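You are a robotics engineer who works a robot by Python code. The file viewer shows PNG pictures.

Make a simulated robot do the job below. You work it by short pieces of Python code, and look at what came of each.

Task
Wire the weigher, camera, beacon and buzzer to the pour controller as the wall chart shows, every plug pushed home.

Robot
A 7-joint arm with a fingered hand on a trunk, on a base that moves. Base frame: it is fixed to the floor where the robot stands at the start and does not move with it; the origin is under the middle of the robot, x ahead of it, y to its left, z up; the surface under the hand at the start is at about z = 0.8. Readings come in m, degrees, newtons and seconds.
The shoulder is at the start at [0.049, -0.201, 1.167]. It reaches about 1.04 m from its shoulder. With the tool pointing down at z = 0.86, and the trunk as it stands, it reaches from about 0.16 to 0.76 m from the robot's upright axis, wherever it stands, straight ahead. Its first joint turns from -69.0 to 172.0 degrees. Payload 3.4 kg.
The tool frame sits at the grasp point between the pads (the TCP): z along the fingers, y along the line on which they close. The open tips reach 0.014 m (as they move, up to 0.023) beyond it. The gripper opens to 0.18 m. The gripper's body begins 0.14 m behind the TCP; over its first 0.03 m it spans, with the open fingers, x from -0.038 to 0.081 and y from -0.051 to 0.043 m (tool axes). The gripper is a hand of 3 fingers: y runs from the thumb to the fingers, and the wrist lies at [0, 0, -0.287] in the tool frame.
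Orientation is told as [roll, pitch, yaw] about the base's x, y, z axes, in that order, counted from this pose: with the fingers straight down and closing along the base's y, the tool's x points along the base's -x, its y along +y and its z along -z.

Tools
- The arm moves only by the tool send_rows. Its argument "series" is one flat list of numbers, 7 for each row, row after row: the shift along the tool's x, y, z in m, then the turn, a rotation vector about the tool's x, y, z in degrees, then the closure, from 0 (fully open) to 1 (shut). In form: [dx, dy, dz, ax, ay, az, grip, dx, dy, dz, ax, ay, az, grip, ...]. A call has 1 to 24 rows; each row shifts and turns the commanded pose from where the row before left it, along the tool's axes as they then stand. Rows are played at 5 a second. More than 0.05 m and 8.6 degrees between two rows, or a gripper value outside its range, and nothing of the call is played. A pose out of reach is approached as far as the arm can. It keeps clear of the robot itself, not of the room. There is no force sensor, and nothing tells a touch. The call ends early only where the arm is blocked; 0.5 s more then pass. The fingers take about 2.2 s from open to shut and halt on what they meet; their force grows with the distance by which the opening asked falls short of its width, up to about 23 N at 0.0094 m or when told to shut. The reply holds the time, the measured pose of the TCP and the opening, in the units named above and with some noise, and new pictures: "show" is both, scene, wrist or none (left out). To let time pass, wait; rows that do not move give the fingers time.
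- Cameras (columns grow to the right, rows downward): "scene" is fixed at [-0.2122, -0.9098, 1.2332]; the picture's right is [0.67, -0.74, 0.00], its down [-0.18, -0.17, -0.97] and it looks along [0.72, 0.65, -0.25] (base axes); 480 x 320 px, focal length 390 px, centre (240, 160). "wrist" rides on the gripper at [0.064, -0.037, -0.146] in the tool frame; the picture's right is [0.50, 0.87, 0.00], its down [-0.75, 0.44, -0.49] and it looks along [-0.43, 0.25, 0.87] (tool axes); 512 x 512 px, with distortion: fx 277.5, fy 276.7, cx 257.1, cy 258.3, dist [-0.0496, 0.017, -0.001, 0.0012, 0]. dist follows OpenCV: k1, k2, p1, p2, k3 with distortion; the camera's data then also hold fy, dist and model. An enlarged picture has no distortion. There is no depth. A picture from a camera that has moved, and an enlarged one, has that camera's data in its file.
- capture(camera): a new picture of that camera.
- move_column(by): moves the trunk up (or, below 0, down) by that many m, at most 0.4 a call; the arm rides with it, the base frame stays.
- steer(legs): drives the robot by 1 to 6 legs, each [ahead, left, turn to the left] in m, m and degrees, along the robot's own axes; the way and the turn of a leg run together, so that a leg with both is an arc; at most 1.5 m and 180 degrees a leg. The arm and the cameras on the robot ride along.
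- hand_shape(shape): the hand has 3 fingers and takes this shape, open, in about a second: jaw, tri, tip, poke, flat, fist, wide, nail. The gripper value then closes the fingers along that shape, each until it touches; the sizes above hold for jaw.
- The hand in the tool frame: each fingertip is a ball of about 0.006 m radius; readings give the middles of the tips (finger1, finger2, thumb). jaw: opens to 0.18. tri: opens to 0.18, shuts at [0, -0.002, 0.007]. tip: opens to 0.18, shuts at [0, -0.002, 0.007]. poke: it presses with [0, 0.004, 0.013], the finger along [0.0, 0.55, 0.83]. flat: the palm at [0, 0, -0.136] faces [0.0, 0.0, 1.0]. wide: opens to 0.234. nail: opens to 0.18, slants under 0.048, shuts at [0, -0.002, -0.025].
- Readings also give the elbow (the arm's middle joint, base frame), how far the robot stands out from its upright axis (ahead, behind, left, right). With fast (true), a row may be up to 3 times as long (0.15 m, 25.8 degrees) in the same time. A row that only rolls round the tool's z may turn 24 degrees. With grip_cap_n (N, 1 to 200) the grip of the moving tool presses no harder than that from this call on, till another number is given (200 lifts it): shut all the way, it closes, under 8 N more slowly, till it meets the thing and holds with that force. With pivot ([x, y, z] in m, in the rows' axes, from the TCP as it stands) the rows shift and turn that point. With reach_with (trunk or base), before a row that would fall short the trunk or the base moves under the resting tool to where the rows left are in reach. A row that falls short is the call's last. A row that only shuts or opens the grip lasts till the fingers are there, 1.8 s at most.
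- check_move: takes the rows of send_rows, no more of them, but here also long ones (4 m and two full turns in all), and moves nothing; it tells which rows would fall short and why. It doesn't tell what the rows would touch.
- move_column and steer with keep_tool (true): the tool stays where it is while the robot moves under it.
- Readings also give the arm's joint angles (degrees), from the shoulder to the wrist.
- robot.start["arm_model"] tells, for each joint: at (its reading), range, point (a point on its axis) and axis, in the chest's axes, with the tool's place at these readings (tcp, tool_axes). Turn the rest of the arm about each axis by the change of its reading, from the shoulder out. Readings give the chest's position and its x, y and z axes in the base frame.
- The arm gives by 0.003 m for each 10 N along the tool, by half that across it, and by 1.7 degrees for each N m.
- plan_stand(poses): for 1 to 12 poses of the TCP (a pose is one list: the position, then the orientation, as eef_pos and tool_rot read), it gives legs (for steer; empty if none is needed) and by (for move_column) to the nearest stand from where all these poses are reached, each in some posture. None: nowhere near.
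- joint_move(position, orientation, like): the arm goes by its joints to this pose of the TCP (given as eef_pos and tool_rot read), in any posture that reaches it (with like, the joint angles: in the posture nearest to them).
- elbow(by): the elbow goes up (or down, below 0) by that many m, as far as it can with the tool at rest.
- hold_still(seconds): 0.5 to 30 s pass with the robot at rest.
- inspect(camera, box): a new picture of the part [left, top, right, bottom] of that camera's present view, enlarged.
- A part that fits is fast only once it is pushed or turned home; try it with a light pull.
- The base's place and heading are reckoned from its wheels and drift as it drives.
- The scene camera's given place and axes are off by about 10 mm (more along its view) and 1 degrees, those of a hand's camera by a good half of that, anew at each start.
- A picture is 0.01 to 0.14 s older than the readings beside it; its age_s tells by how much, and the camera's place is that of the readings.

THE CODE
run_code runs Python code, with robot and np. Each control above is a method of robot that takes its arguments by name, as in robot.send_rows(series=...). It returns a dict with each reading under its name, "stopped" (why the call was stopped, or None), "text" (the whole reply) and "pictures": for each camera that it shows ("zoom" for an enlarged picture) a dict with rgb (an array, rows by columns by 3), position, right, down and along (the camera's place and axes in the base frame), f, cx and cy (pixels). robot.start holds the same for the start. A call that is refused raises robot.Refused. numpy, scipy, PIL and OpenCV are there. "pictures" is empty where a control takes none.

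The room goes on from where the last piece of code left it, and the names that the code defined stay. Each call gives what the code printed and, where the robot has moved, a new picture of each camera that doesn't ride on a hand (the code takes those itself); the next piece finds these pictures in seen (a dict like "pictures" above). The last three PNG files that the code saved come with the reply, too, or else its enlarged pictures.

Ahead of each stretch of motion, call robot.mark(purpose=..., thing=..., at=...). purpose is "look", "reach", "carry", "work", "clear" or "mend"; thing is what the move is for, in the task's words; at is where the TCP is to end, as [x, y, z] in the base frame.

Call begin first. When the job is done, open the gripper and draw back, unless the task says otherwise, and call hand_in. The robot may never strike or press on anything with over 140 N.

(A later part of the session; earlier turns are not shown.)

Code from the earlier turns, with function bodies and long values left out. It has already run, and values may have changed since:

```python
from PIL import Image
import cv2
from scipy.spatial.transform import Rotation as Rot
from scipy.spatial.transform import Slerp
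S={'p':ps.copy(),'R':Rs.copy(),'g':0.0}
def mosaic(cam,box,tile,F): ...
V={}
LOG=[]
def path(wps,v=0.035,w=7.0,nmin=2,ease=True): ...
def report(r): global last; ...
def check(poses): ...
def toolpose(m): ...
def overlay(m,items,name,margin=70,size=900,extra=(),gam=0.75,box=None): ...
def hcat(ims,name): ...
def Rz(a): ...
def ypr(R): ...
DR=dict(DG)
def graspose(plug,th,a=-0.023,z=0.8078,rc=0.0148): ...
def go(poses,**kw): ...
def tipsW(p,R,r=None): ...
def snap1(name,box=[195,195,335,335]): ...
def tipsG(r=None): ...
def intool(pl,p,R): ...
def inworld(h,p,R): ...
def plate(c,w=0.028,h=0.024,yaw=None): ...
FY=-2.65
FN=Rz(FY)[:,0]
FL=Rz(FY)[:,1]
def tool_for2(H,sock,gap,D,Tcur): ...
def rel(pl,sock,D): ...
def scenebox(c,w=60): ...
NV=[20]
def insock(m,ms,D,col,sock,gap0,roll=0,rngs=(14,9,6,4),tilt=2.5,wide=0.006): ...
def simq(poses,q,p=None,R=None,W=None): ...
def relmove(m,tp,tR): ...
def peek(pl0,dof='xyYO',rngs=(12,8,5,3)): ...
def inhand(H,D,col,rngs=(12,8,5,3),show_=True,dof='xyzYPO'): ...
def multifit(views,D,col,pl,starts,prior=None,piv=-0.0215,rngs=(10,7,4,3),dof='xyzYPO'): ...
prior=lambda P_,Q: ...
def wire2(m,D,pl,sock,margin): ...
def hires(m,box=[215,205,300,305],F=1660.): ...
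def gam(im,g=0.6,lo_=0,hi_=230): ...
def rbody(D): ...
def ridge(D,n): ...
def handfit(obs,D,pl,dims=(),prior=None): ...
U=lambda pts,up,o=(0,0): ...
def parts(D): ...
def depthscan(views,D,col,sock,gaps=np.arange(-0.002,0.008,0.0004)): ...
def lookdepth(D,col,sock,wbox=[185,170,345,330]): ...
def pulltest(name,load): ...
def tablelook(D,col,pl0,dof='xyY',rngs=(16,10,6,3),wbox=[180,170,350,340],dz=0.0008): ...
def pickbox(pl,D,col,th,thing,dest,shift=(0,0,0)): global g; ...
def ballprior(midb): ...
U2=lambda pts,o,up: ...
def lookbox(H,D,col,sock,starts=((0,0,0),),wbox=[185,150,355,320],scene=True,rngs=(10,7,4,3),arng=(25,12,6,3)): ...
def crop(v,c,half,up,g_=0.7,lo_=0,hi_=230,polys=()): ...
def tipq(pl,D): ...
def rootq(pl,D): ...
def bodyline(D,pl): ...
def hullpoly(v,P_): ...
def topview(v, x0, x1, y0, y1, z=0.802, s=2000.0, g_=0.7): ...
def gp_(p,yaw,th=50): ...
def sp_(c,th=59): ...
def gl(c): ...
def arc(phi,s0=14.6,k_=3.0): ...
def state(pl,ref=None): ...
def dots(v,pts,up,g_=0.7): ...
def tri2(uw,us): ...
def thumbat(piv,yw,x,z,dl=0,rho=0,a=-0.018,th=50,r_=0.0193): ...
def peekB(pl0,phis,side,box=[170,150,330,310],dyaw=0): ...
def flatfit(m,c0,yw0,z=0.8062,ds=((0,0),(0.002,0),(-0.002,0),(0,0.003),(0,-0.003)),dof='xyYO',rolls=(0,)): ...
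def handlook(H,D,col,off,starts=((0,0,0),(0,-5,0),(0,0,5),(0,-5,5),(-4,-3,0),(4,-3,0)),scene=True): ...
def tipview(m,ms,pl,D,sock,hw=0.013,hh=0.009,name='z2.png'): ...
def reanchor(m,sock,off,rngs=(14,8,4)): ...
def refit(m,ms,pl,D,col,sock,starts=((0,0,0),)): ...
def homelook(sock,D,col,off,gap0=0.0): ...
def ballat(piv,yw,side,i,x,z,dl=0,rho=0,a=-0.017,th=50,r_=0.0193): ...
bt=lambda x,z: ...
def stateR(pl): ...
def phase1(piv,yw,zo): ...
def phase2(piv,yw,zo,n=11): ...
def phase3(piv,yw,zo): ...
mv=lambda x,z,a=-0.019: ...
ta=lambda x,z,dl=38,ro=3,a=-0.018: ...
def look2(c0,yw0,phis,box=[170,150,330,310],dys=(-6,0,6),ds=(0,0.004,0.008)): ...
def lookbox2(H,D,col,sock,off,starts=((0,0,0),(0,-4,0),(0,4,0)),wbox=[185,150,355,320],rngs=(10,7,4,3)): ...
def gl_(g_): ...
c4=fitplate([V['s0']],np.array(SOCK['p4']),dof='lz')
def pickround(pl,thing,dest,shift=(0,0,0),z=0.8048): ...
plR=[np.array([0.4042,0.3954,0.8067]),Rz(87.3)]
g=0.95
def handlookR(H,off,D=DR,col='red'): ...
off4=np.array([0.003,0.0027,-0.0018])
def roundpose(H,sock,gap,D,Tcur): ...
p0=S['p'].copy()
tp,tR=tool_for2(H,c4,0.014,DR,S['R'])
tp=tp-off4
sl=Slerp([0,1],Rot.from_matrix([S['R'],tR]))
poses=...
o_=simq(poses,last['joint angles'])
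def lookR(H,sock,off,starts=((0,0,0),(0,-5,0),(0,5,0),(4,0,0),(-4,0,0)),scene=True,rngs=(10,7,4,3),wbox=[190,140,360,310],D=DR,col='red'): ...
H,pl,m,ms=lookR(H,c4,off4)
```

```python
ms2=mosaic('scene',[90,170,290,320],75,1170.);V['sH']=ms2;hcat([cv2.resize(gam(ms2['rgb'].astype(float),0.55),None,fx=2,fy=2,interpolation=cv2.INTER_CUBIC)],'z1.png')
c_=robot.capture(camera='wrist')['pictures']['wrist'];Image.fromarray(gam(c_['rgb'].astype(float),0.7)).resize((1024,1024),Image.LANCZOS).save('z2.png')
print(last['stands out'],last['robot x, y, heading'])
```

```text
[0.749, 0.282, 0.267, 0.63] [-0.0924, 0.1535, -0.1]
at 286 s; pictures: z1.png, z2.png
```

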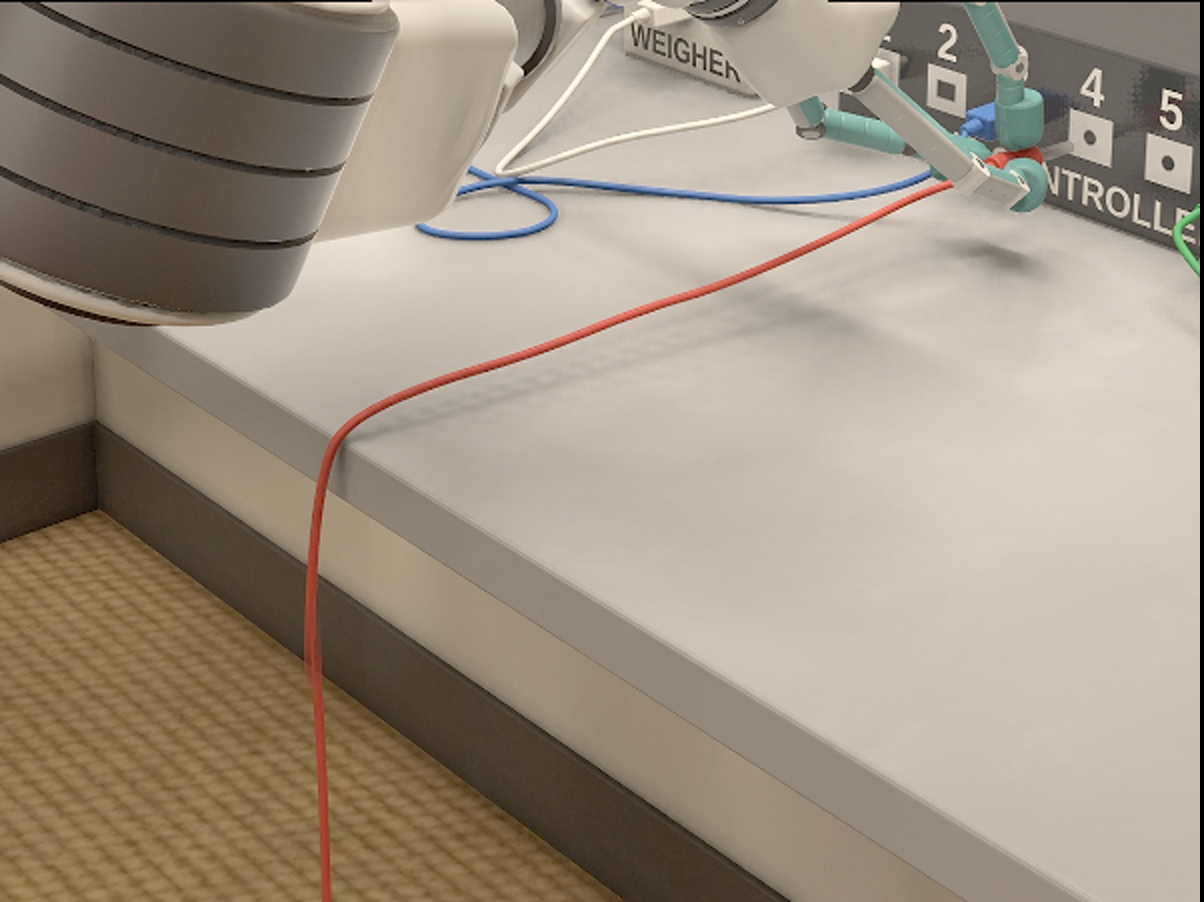

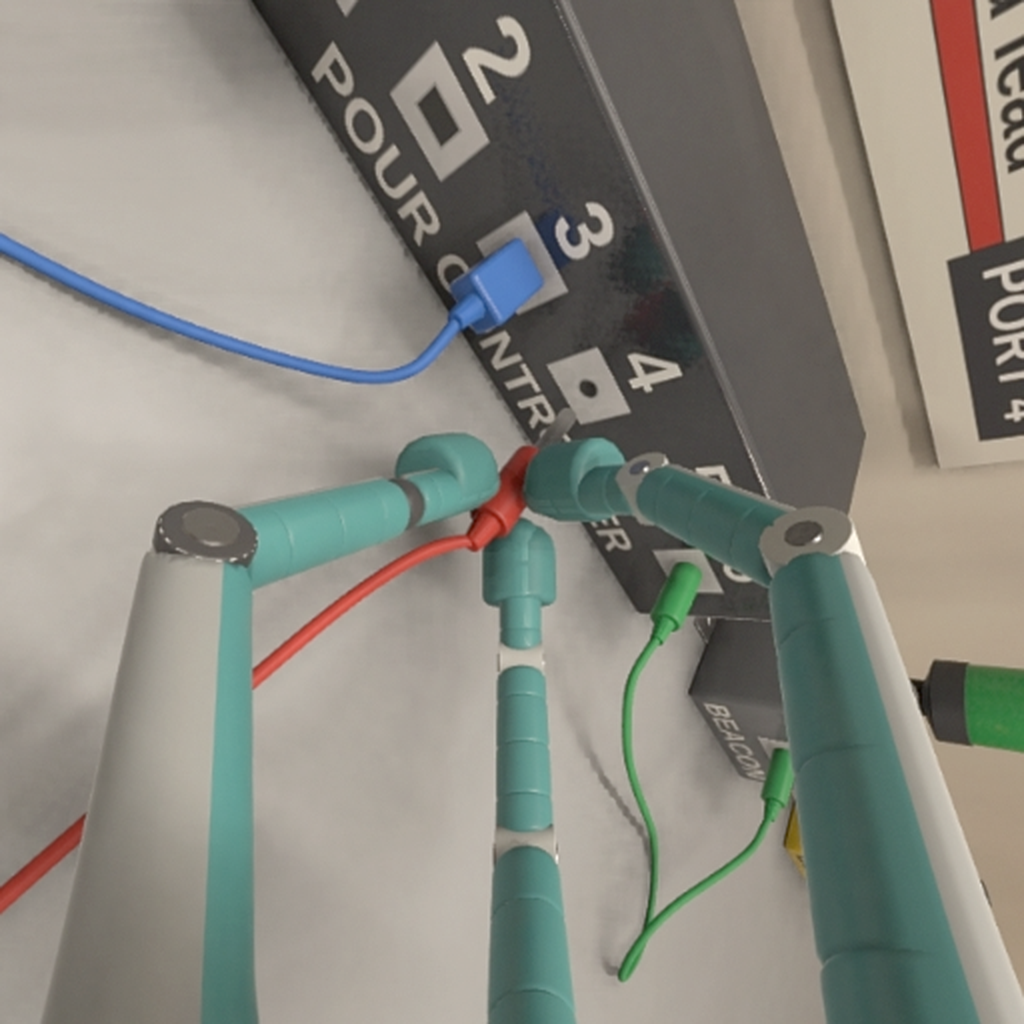

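```python
tp,tR=relmove(m,*tool_for2(H,c4,0.002,DR,toolpose(m)[1]));off=toolpose(m)[0]-S['p']
robot.mark(purpose='work',thing='red plug into port 4',at=tp.tolist())
r=go(path([(tp,tR,g)],v=0.005,w=2));tipsG()
H,pl,m,ms=lookR(H,c4,off,starts=((0,0,0),(0,-3,0),(0,3,0)),rngs=(7,4,3))
z=hires(m,[245,150,330,235])
circ_=lambda c,r_,Q=Rz(FY):np.array([c+Q@[0,r_*np.cos(a),r_*np.sin(a)] for a in np.linspace(0,2*np.pi,24,endpoint=False)])
tip=pl[0]+pl[1][:,0]*DR['Lp'];po=[(circ_(c4,0.0035),(255,0,0)),(circ_(tip,0.003,pl[1]),(255,255,0))]
hcat([crop(z,c4-FN*0.003,100,3.5,0.7,10,200,po)[0],crop(ms,c4-FN*0.004,35,10,0.7,10,220,po)[0]],'z2.png')
```

```text
t 287.9 pos [0.6544, -0.229, 0.8543] err mm [ 1.6 -1.7 -0.5] rot err [ 0.16 -0.08 -0.06] w 0.0181 stopped None
  tips [[0.0072, 0.0038, 0.0058], [-0.0109, 0.0059, 0.0063], [-0.0005, -0.0135, 0.0059]] q [51.5, 65.3, -65.6, 108.1, 16.8, -48.0, 130.0] elbow [0.1005, -0.3869, 1.0456] chest [-0.0599, 0.1461, 1.1676]
   r [ 8.1 12.4 13.5] z [5.8 6.3 5.9] tang [-0.3  0.3 -0.5]
anchor shift mm [ 1.32 -0.07 -1.62] edges [30  5 26 30] med 0.05
anchored-cmd [ 3.47  1.76 -2.63]
predicted: tip in -0.7 left -0.3 up -1.9 | body gap 29.2 | dyaw -0.3 pitch -0.3 roll 0.0
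  n 120 [ 0.6829 -0.2258  0.8413] [-2.5 -1.1  0. ]
  n 120 [ 0.6829 -0.2258  0.8413] [-2.5 -1.1  0. ]
  n 107 [ 0.6827 -0.2258  0.8415] [-2.8 -1.   0. ]
   fitted: tip in -0.7 left -0.0 up -2.9 | body gap 29.2 | dyaw 0.1 pitch -1.1 roll 0.0
  balls [[-17.4, -0.9, 13.8], [-25.5, -11.5, 1.4], [-25.5, 10.5, 1.1]]
at 291 s; pictures: scene, z1.png, z2.png
```

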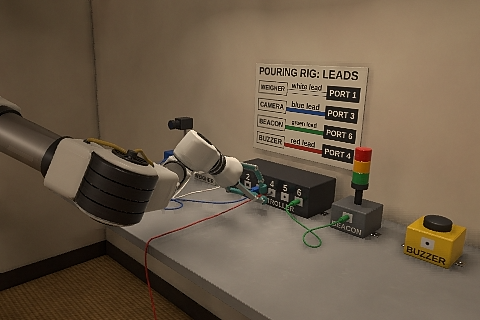

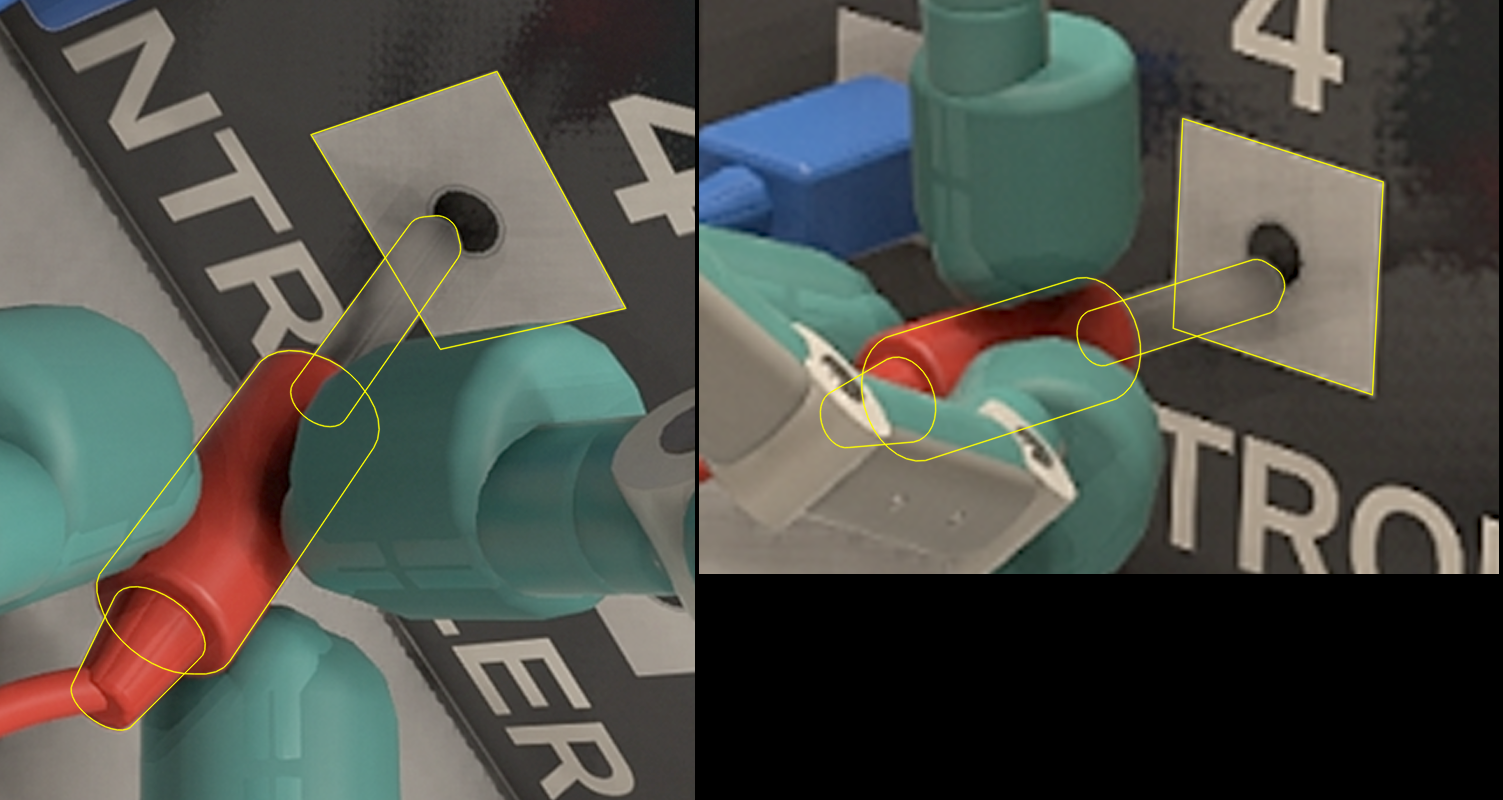

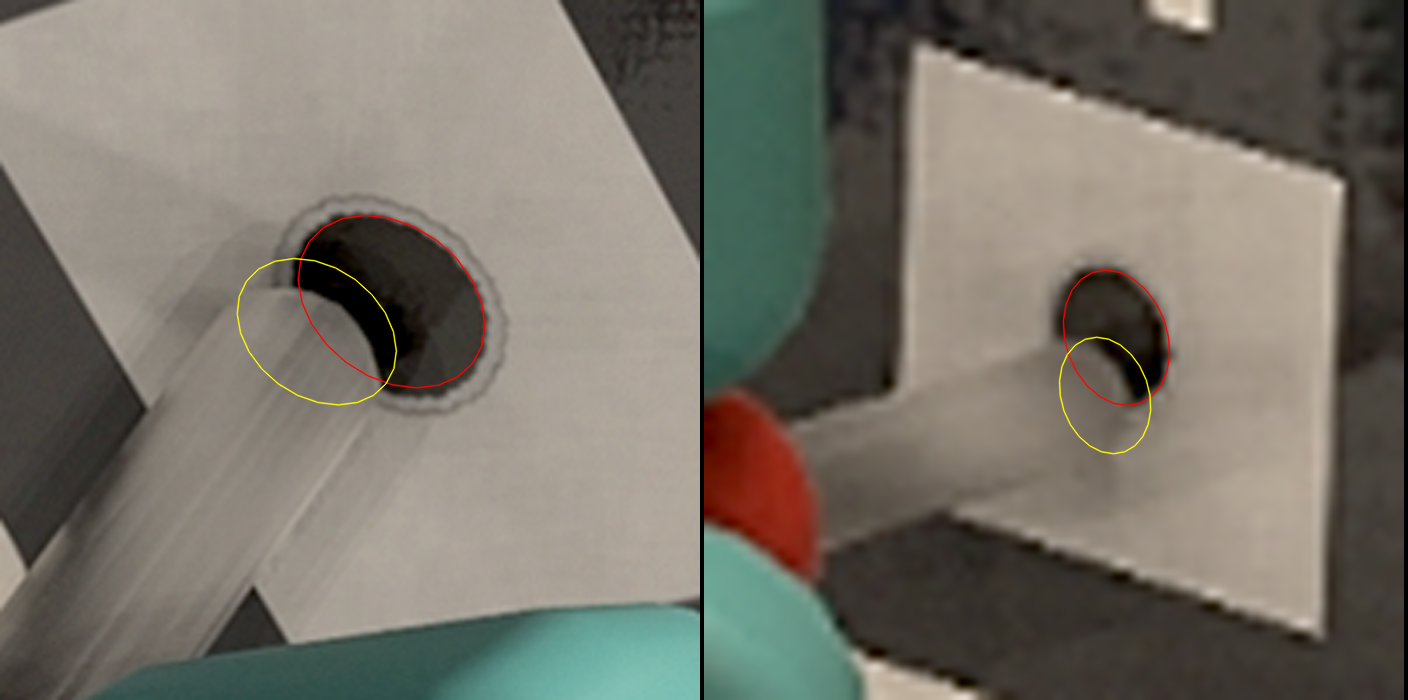

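```python
p0=S['p'].copy();off=toolpose(m)[0]-S['p']
r=go([(p0+[0,0,0.0015]-FN*0.0003,S['R'],g),(p0+[0,0,0.003]-FN*0.0003,S['R'],g)])
def pinlook(H,sock,off,scene=True):
    H,pl,m,ms=lookR(H,sock,off,starts=((0,0,0),),rngs=(7,4,3),scene=scene)
    z=hires(m,[245,150,330,235]);tip=pl[0]+pl[1][:,0]*DR['Lp'];po=[(circ_(sock,0.0035),(255,0,0)),(circ_(tip,0.003,pl[1]),(255,255,0))]
    hcat([crop(z,sock-FN*0.003,100,3.5,0.7,10,200,po)[0],crop(ms,sock-FN*0.004,35,10,0.7,10,220,po)[0]],'z1.png');return H,pl,m,ms
H,pl,m,ms=pinlook(H,c4,off)
```

```text
t 294.1 pos [0.6546, -0.2279, 0.8575] err mm [ 2.1 -0.6 -0.3] rot err [ 0.16 -0.08 -0.06] w 0.0181 stopped None
  tips [[0.0072, 0.0038, 0.0058], [-0.0109, 0.0059, 0.0063], [-0.0005, -0.0135, 0.0059]] q [51.7, 65.3, -65.5, 108.5, 17.1, -48.5, 129.8] elbow [0.1008, -0.3873, 1.0446] chest [-0.0599, 0.1461, 1.1676]
anchor shift mm [ 0.14  1.16 -0.1 ] edges [30  0 27 30] med 0.02
anchored-cmd [ 3.61  2.92 -2.74]
predicted: tip in -0.9 left 1.2 up 0.0 | body gap 29.4 | dyaw 0.1 pitch -1.1 roll 0.1
  n 125 [ 0.6825 -0.2245  0.8445] [-2.5 -1.1  0.1]
   fitted: tip in -1.2 left 1.3 up 0.3 | body gap 29.6 | dyaw 0.2 pitch -1.1 roll 0.1
  balls [[-17.1, -1.0, 13.5], [-25.2, -11.5, 1.1], [-25.2, 10.5, 0.8]]
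at 296 s; pictures: scene, z1.png
```

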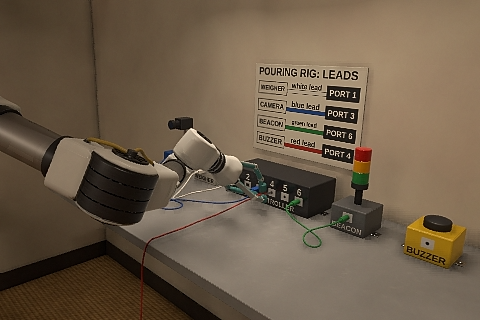

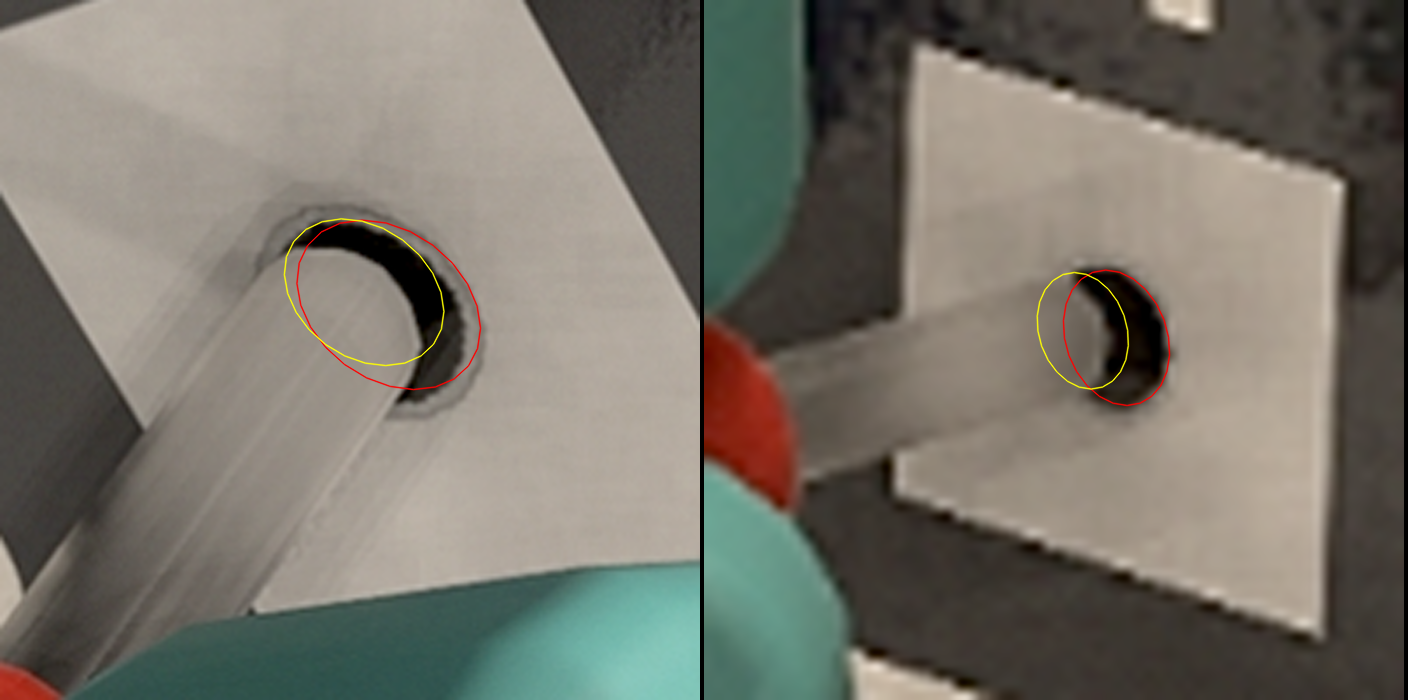

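```python
p0=S['p']-FL*0.0011+[0,0,-0.0001];off=toolpose(m)[0]-S['p']
r=go([(p0+FN*d,S['R'],g) for d in(0.0002,0.001,0.0022,0.0036,0.005,0.0065)]);tipsG()
H,pl,m,ms=pinlook(H,c4,off)
```

```text
t 299.7 pos [0.6614, -0.2291, 0.8574] err mm [ 2.4 -0.4 -0.3] rot err [ 0.16 -0.08 -0.06] w 0.018 stopped None
  tips [[0.0072, 0.0038, 0.0058], [-0.0106, 0.0068, 0.0062], [-0.0005, -0.0135, 0.0059]] q [52.3, 64.6, -65.4, 107.2, 17.9, -48.2, 128.8] elbow [0.1047, -0.383, 1.043] chest [-0.0598, 0.1462, 1.1676]
   r [ 8.1 12.6 13.5] z [5.8 6.2 5.9] tang [-0.3 -0.6 -0.5]
anchor shift mm [ 0.65 -0.23  1.04] edges [27  0 25 30] med 0.04
anchored-cmd [ 4.26  2.69 -1.7 ]
predicted: tip in 6.0 left -0.0 up 1.3 | body gap 22.5 | dyaw 0.2 pitch -1.1 roll 0.0
  n 100 [ 0.6897 -0.2262  0.8448] [-1.2 -2.1  0.1]
   fitted: tip in 6.1 left 0.6 up 0.2 | body gap 22.3 | dyaw 1.4 pitch -2.1 roll 0.1
  balls [[-17.5, -0.6, 13.9], [-25.4, -11.6, 1.9], [-25.2, 11.1, 1.0]]
at 301 s; pictures: scene, z1.png
```

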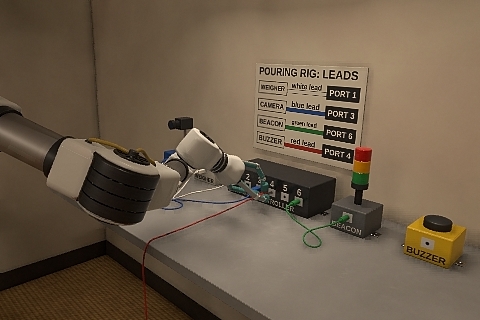

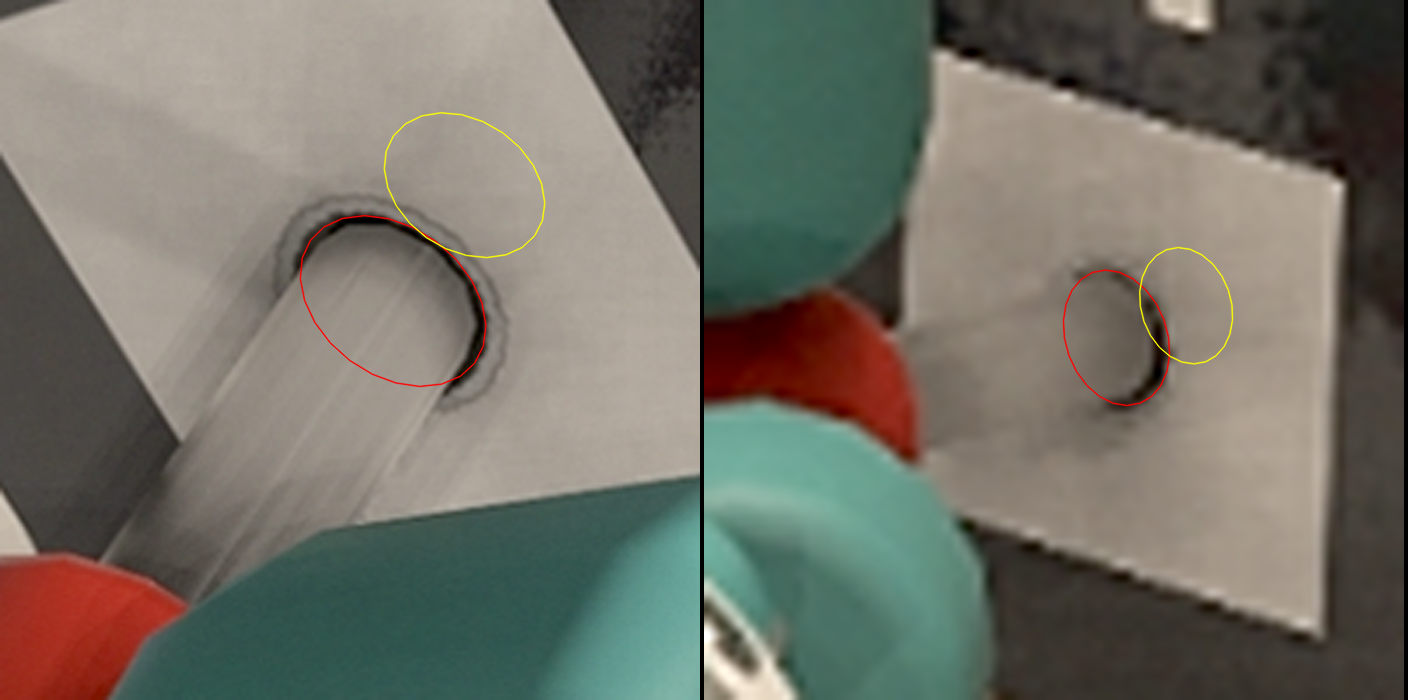

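```python
p0=S['p'].copy();off=toolpose(m)[0]-S['p']
r=go([(p0+FN*d+[0,0,-0.0016*min(1,d/0.004)]+FL*0.0004*min(1,d/0.004),S['R'],g) for d in(0.0013,0.003,0.0047,0.006,0.007)]);tipsG()
H,pl,m,ms=lookR(H,c4,off-FN*0.0005,starts=((0,0,0),(0,3,0)),rngs=(10,6,4,3))
```

```text
t 305.1 pos [0.6665, -0.2285, 0.8569] err mm [0.5 0.1 0.8] rot err [ 0.16 -0.08 -0.06] w 0.0182 stopped None
  tips [[0.0072, 0.0038, 0.0058], [-0.0119, 0.0061, 0.0072], [-0.0005, -0.0135, 0.0059]] q [53.7, 64.0, -67.1, 106.0, 17.9, -47.6, 129.2] elbow [0.1099, -0.3788, 1.0477] chest [-0.0595, 0.1473, 1.1691]
   r [ 8.1 13.4 13.5] z [5.8 7.2 5.9] tang [-0.3  0.7 -0.5]
anchor shift mm [-1.44  0.18  0.08] edges [22  0 22 30] med 0.03
anchored-cmd [ 2.32  2.89 -1.61]
predicted: tip in 11.2 left 1.2 up -1.4 | body gap 17.3 | dyaw 1.5 pitch -2.1 roll 0.2
  n 87 [ 0.6931 -0.2261  0.8443] [-2.7 -1.1  0.2]
  n 83 [ 0.6952 -0.2267  0.8433] [-0.5  3.   0.2]
   fitted: tip in 9.6 left 0.1 up 0.1 | body gap 18.9 | dyaw -0.0 pitch -1.1 roll 0.2
  balls [[-15.6, -0.8, 13.3], [-23.4, -12.0, -0.3], [-23.8, 10.6, 0.6]]
at 305 s; pictures: scene, z1.png
```

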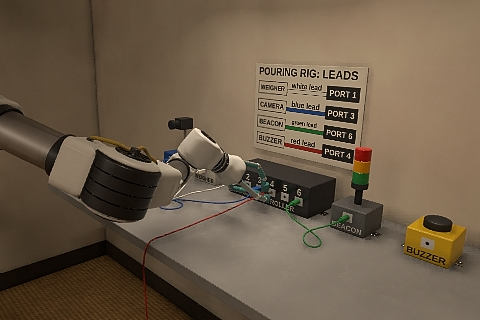

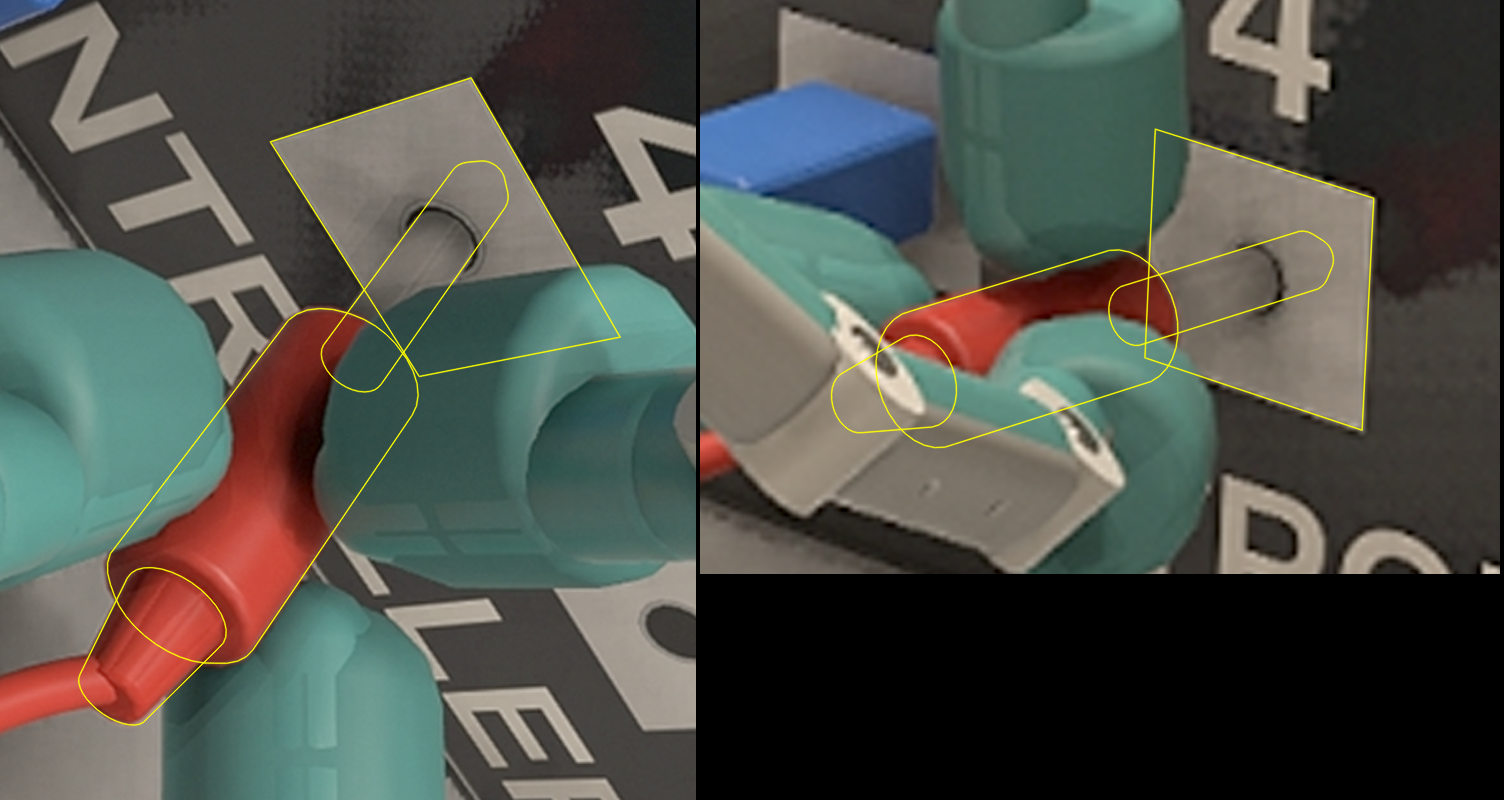

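```python
a=robot.capture(camera='scene')['pictures']['scene']; b=robot.capture(camera='wrist')['pictures']['wrist']
Image.fromarray(cv2.resize(a['rgb'],None,fx=2.5,fy=2.5,interpolation=cv2.INTER_CUBIC)).save('a.png')
Image.fromarray(cv2.resize(b['rgb'],None,fx=2,fy=2,interpolation=cv2.INTER_CUBIC)).save('b.png')
print({k:v for k,v in last.items() if k not in('pictures','text')})
print(off4)
```

```text
{'stopped': None, 'clock': 305.1, 'eef_pos': [0.6665, -0.2285, 0.8569], 'tool_rot': [35.2, 45.3, -139.4], 'gripper_width': 0.0182, 'shape': 'jaw', 'fingertips': [[0.0072, 0.0038, 0.0058], [-0.0119, 0.0061, 0.0072], [-0.0005, -0.0135, 0.0059]], 'joint angles': [53.7, 64.0, -67.1, 106.0, 17.9, -47.6, 129.2], 'elbow': [0.1099, -0.3788, 1.0477], "joints allow a turn about the tool's z of": [150.0, -340.0], 'trunk travel left (down, up)': [-0.275, 0.268], 'robot x, y, heading': [-0.0924, 0.1535, -0.1], 'stands out': [0.774, 0.282, 0.267, 0.619], 'chest position': [-0.0595, 0.1473, 1.1691], 'chest axes': [[0.9952, 0.0001, -0.098], [0.0004, 1.0, 0.0054], [0.098, -0.0054, 0.9952]]}
[ 0.003   0.0027 -0.0018]
at 308 s; pictures: a.png, b.png
```

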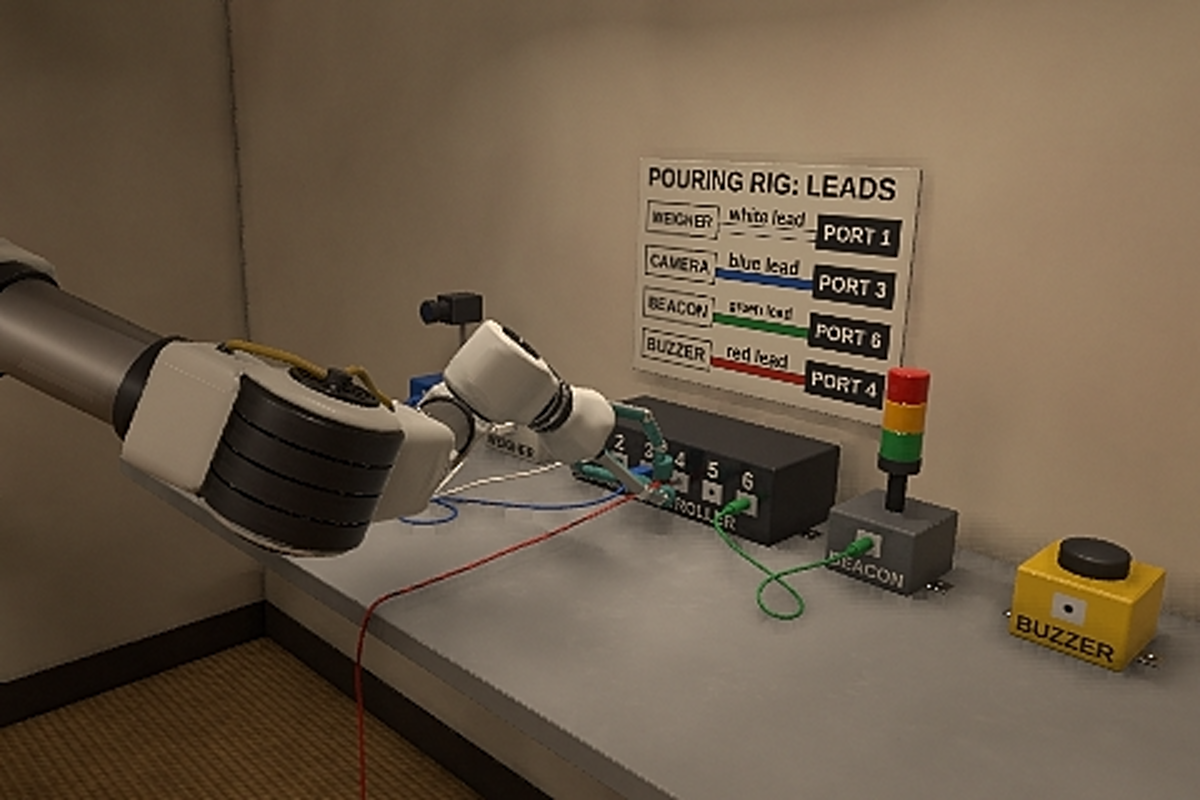

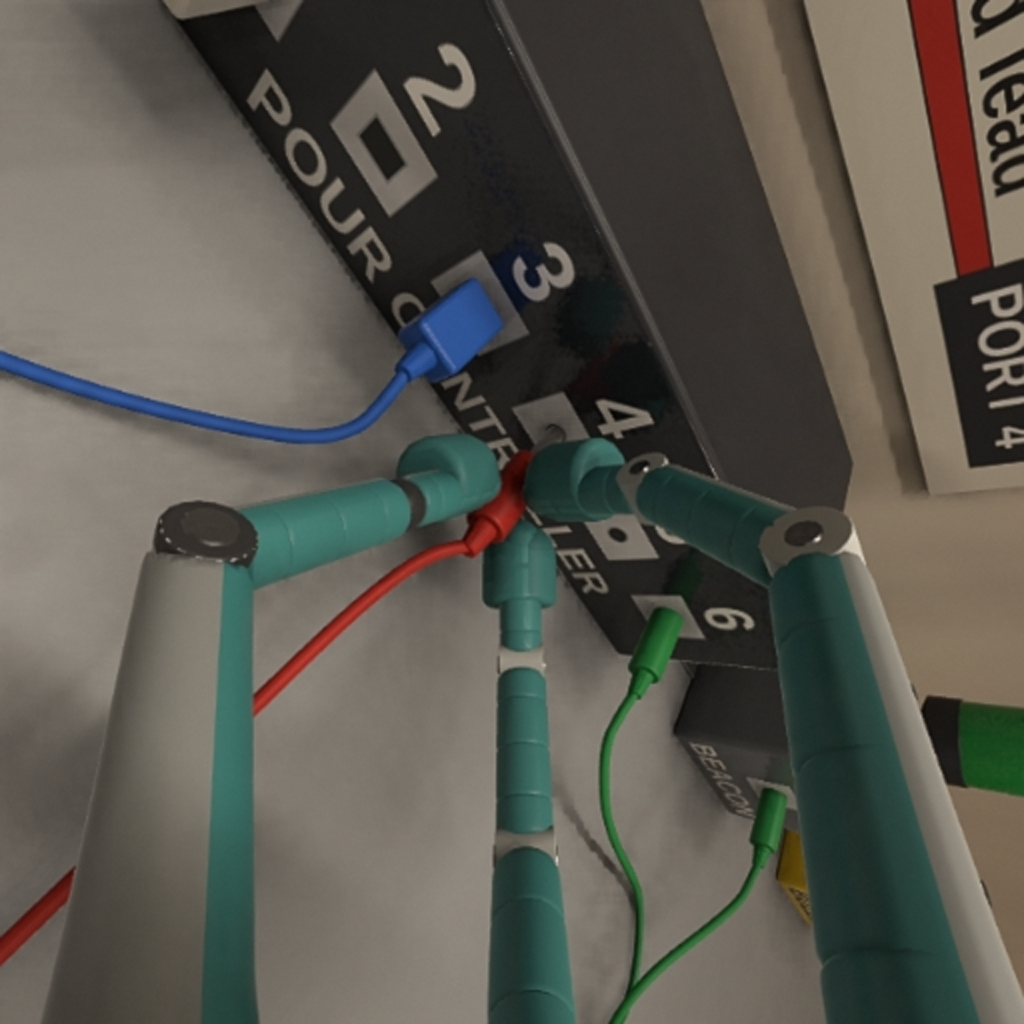

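```python
p0=S['p'].copy();R_=S['R'].copy()
robot.mark(purpose='work',thing='red plug in port 4: deeper grip for pressing home',at=(p0-FN*0.003+[0,0,-0.007]).tolist())
r=go([(p0-FN*0.001,R_,0.925),(p0-FN*0.0015+[0,0,-0.001],R_,0.925),(p0-FN*0.002+[0,0,-0.003],R_,0.925),(p0-FN*0.0025+[0,0,-0.005],R_,0.925),(p0-FN*0.003+[0,0,-0.007],R_,0.925)],grip_cap_n=2);tipsG()
NV[0]+=1;m=snap1('w%d'%NV[0],[190,140,360,310]);reanchor(m,c4,off4,(20,12,6,3))
ms=mosaic('scene',scenebox(c4-FN*0.024),60,2340.)
pl=insock(m,ms,DR,'red',c4,0.019,tilt=8,wide=0.003)
```

```text
t 309.4 pos [0.6656, -0.2284, 0.8506] err mm [2.6 0.1 1.5] rot err [ 0.12 -0.24 -0.1 ] w 0.0147 stopped None
  tips [[0.008, 0.0045, 0.0066], [-0.0102, 0.0074, 0.0072], [-0.0005, -0.0137, 0.0064]] q [52.8, 63.9, -67.0, 105.6, 16.9, -47.0, 129.8] elbow [0.1085, -0.3806, 1.041] chest [-0.0596, 0.1476, 1.1691]
   r [ 9.2 12.6 13.7] z [6.6 7.2 6.4] tang [-0.1 -1.3 -0.5]
anchor shift mm [ 1.31 -0.09  1.72] edges [23  0 20 30] med 0.02
anchored-cmd [ 4.31  2.61 -0.08]
edges matched 83 tip in 9.5 left 0.0 up 0.8 | body gap 19.0 | dyaw 0.4 pitch 4.5 roll -0.1
  balls (fwd,left,up) [[-14.2, -0.8, 11.7], [-23.3, -12.0, 0.3], [-24.4, 11.1, -0.8]]
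at 310 s; pictures: scene, z1.png
```

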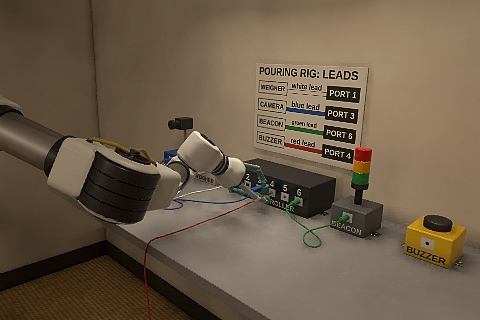

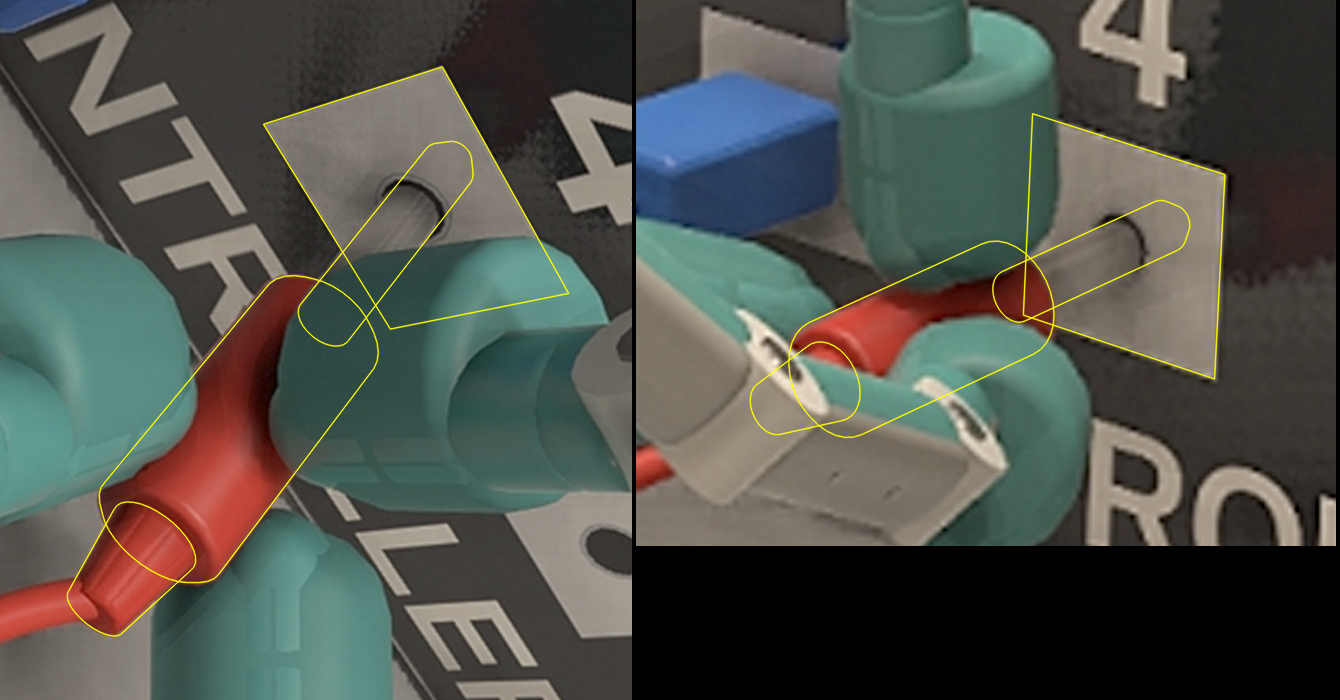

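```python
print(len(LOG))
for i,l in enumerate(LOG):
    if 'fingertips' not in l: continue
    t=np.array(l['fingertips']);rr=np.hypot(t[:,0],t[:,1])*1000
    if rr.max()<17.5 and (l['clock']<110 or l['clock']>280):
        print(i,l['clock'],'w %.1f'%(l['gripper_width']*1000),np.round(rr,1),'d23 %.1f'%(np.linalg.norm(t[1]-t[2])*1000),np.round(l['eef_pos'],4))
print(last['text'])
```

```text
125
4 14.4 w 12.3 [1.9 7.8 9.5] d23 17.2 [0.59   0.3401 0.8217]
6 17.7 w 16.2 [16.2 15.6 15. ] d23 26.5 [0.5881 0.3401 0.8182]
7 18.6 w 13.7 [ 7.7 12.4 12.7] d23 22.4 [0.5879 0.3402 0.8177]
8 20.4 w 14.6 [ 9.8 13.8 12.7] d23 23.1 [0.5869 0.3363 0.8478]
9 27.1 w 12.5 [13.2 14.8 13.4] d23 24.6 [ 0.637  -0.3237  0.8548]
10 29.2 w 12.5 [13.2 14.8 13.4] d23 24.6 [ 0.6492 -0.3235  0.8564]
11 31.1 w 12.5 [13.2 13.9 13.4] d23 23.6 [ 0.6736 -0.3253  0.8562]
12 32.1 w 19.5 [15.4 17.  17.3] d23 29.6 [ 0.6721 -0.3244  0.8558]
13 34.5 w 15.0 [ 6.5 12.8 11.7] d23 22.2 [ 0.6614 -0.3253  0.8529]
14 36.8 w 16.2 [ 3.6 13.6  9.5] d23 19.2 [ 0.6784 -0.3253  0.857 ]
15 39.7 w 11.4 [ 7.5 13.3 12.1] d23 22.1 [ 0.656  -0.3259  0.8521]
16 41.7 w 14.1 [ 7.  13.6 10.8] d23 21.9 [ 0.673  -0.3244  0.8557]
17 42.9 w 14.0 [ 6.1 13.6 11.7] d23 22.1 [ 0.6753 -0.325   0.8562]
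18 44.5 w 14.6 [ 3.1 11.9 10.6] d23 19.5 [ 0.6783 -0.3242  0.8544]
19 46.2 w 12.5 [ 9.5 14.5 10.7] d23 22.5 [ 0.6759 -0.3246  0.8548]
23 58.2 w 13.2 [ 5.6 12.3 11.6] d23 21.3 [ 0.5315 -0.014   0.8194]
24 63.2 w 12.9 [12.5 14.2 12.7] d23 23.6 [ 0.629  -0.4799  0.8555]
26 68.1 w 18.1 [ 7.9 10.5 13.3] d23 21.4 [ 0.5561 -0.2211  0.8168]
27 69.5 w 17.1 [ 8.4 11.9 15.3] d23 23.4 [ 0.5565 -0.2204  0.8315]
28 72.0 w 17.1 [ 8.4 11.9 15.3] d23 23.4 [ 0.5565 -0.2203  0.8315]
29 75.3 w 15.4 [ 8.4 11.8 14. ] d23 22.9 [ 0.6329 -0.4807  0.8528]
30 76.6 w 15.4 [ 8.4 11.8 14. ] d23 22.9 [ 0.642  -0.4818  0.8567]
31 78.9 w 13.8 [ 3.4  9.3 13.2] d23 20.4 [ 0.6658 -0.4832  0.8564]
32 82.0 w 15.5 [11.8 11.4 11.5] d23 19.9 [ 0.6533 -0.4817  0.8502]
33 84.2 w 16.4 [10.6 10.4 12.7] d23 20.7 [ 0.6742 -0.4815  0.8496]
34 85.6 w 14.3 [12.6 11.5 13.1] d23 22.0 [ 0.6712 -0.481   0.8482]
37 93.9 w 12.4 [11.9 13.  11.9] d23 21.2 [ 0.3723 -0.1263  0.8528]
39 99.9 w 11.8 [13.   9.2 12.4] d23 19.8 [ 0.3734 -0.1283  0.8303]
40 102.4 w 12.3 [13.  13.1 12.9] d23 22.6 [ 0.3823 -0.1349  0.8304]
119 282.0 w 17.9 [ 8.1 12.4 13.5] d23 22.0 [ 0.6407 -0.2286  0.8568]
120 287.9 w 18.1 [ 8.1 12.4 13.5] d23 22.0 [ 0.6544 -0.229   0.8543]
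121 294.1 w 18.1 [ 8.1 12.4 13.5] d23 22.0 [ 0.6546 -0.2279  0.8575]
122 299.7 w 18.0 [ 8.1 12.6 13.5] d23 22.7 [ 0.6614 -0.2291  0.8574]
123 305.1 w 18.2 [ 8.1 13.4 13.5] d23 22.7 [ 0.6665 -0.2285  0.8569]
124 309.4 w 14.7 [ 9.2 12.6 13.7] d23 23.2 [ 0.6656 -0.2284  0.8506]
clock: 309.4
eef_pos: [0.6656, -0.2284, 0.8506]
tool_rot: [35.4, 45.4, -139.3]
gripper_width: 0.0147
shape: jaw
fingertips: [[0.008, 0.0045, 0.0066], [-0.0102, 0.0074, 0.0072], [-0.0005, -0.0137, 0.0064]]
joint angles: [52.8, 63.9, -67.0, 105.6, 16.9, -47.0, 129.8]
elbow: [0.1085, -0.3806, 1.041]
joints allow a turn about the tool's z of: [150.0, -340.0]
trunk travel left (down, up): [-0.275, 0.268]
robot x, y, heading: [-0.0923, 0.1535, -0.1]
stands out: [0.775, 0.283, 0.267, 0.619]
chest position: [-0.0596, 0.1476, 1.1691]
chest axes: [[0.9952, 0.0002, -0.0978], [0.0003, 1.0, 0.0052], [0.0978, -0.0052, 0.9952]]
at 310 s; pictures: none, as the robot has not moved
```

```python
p0=S['p'].copy();R_=S['R'].copy();p1=p0-FN*0.001+[0,0,-0.003];p2=p1+[0,0,0.0028]
robot.mark(purpose='work',thing='red plug in port 4: deeper grip for pressing home',at=p2.tolist())
r=go([((p0+p1)/2,R_,0.907),(p1,R_,0.907),(p1+[0,0,0.0002],R_,0.96),(p1+[0,0,0.0005],R_,0.96),(p1+[0,0,0.0016],R_,0.96),(p2,R_,0.96)],grip_cap_n=22);tipsG()
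NV[0]+=1;m=snap1('w%d'%NV[0],[190,140,360,310]);reanchor(m,c4,off4,(20,12,6,3))
ms=mosaic('scene',scenebox(c4-FN*0.024),60,2340.)
pl=insock(m,ms,DR,'red',c4,0.019,tilt=8,wide=0.003)
```

```text
t 311.8 pos [0.6633, -0.2296, 0.8512] err mm [ 1.3 -1.2  2.3] rot err [ 0.11 -0.66 -0.28] w 0.0168 stopped None
  tips [[0.0087, 0.0057, 0.0054], [-0.0071, 0.0081, 0.0057], [0.0003, -0.0105, 0.0051]] q [52.3, 64.0, -66.7, 105.8, 16.1, -47.0, 130.3] elbow [0.1082, -0.3823, 1.0437] chest [-0.06, 0.1476, 1.1692]
   r [10.4 10.8 10.5] z [5.4 5.7 5.1] tang [ 0.6 -3.5  0.3]
anchor shift mm [ 0.88 -0.59  2.69] edges [23  0 22 30] med 0.04
anchored-cmd [3.88 2.11 0.89]
edges matched 61 tip in 8.3 left 0.2 up -0.2 | body gap 20.2 | dyaw 1.2 pitch -1.8 roll 0.0
  balls (fwd,left,up) [[-16.0, -1.5, 10.5], [-23.0, -11.1, -0.2], [-24.1, 8.8, -2.2]]
at 312 s; pictures: scene, z1.png
```

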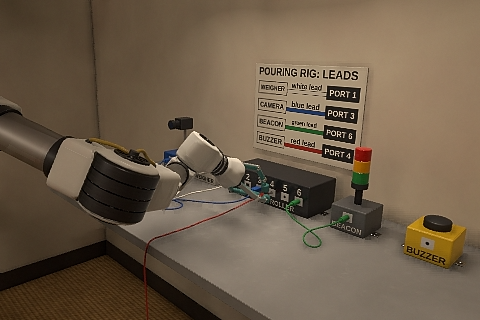

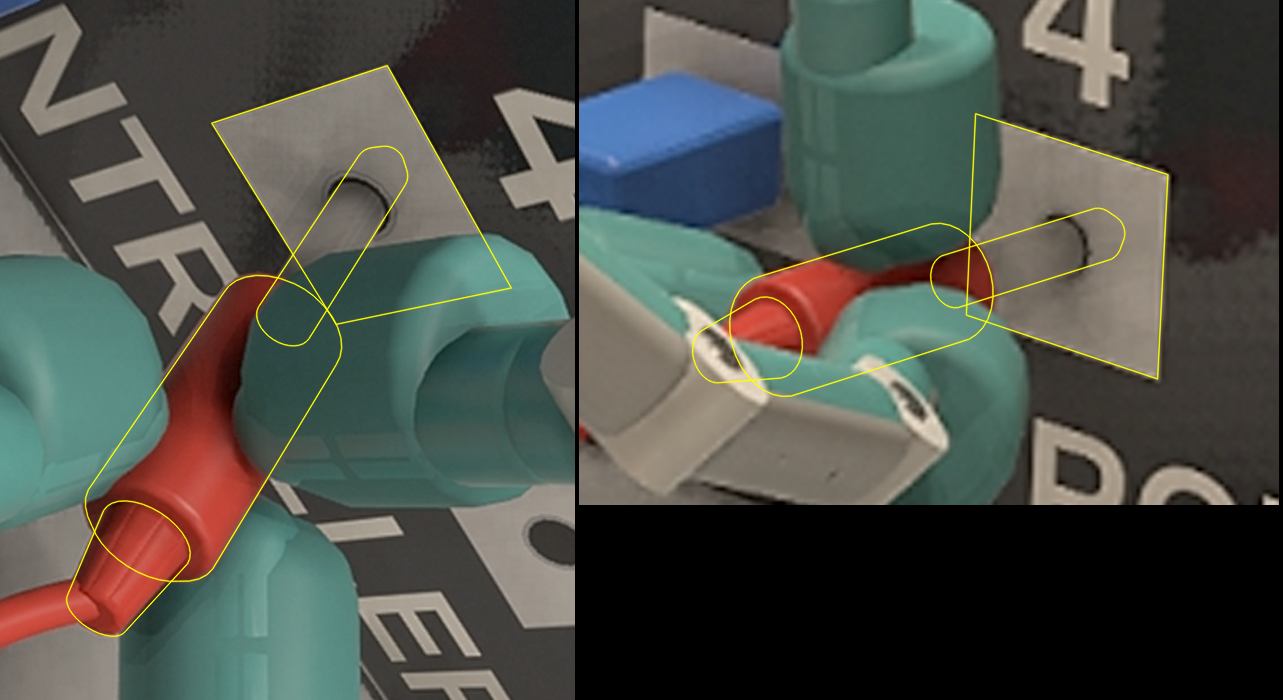

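```python
out=[]
for pit in (0,2.5):
    Rp=Rz(FY)@Rot.from_euler('y',-pit,degrees=True).as_matrix();pp=c4-Rp[:,0]*0.0195
    out.append(hcat([overlay(m,[(DR,pp,Rp)],None,40,700,extra=[plate(c4)]),overlay(ms,[(DR,pp,Rp)],None,25,700,extra=[plate(c4)])],'t%d.png'%pit))
z=hires(m,[225,195,315,285])
hcat([crop(z,c4-FN*0.028,230,1.6,0.7,10,200)[0],crop(ms,c4-FN*0.028,75,5,0.7,10,220)[0]],'z1.png')
p,R=toolpose(m);print(np.round((tipsW(p,R)-c4)@Rz(FY)*1000,1))
```

```text
[[-35.8  -2.3  11.6]
 [-43.  -12.    1.1]
 [-44.5   7.9  -0.8]]
at 315 s; pictures: t0.png, t2.png, z1.png
```

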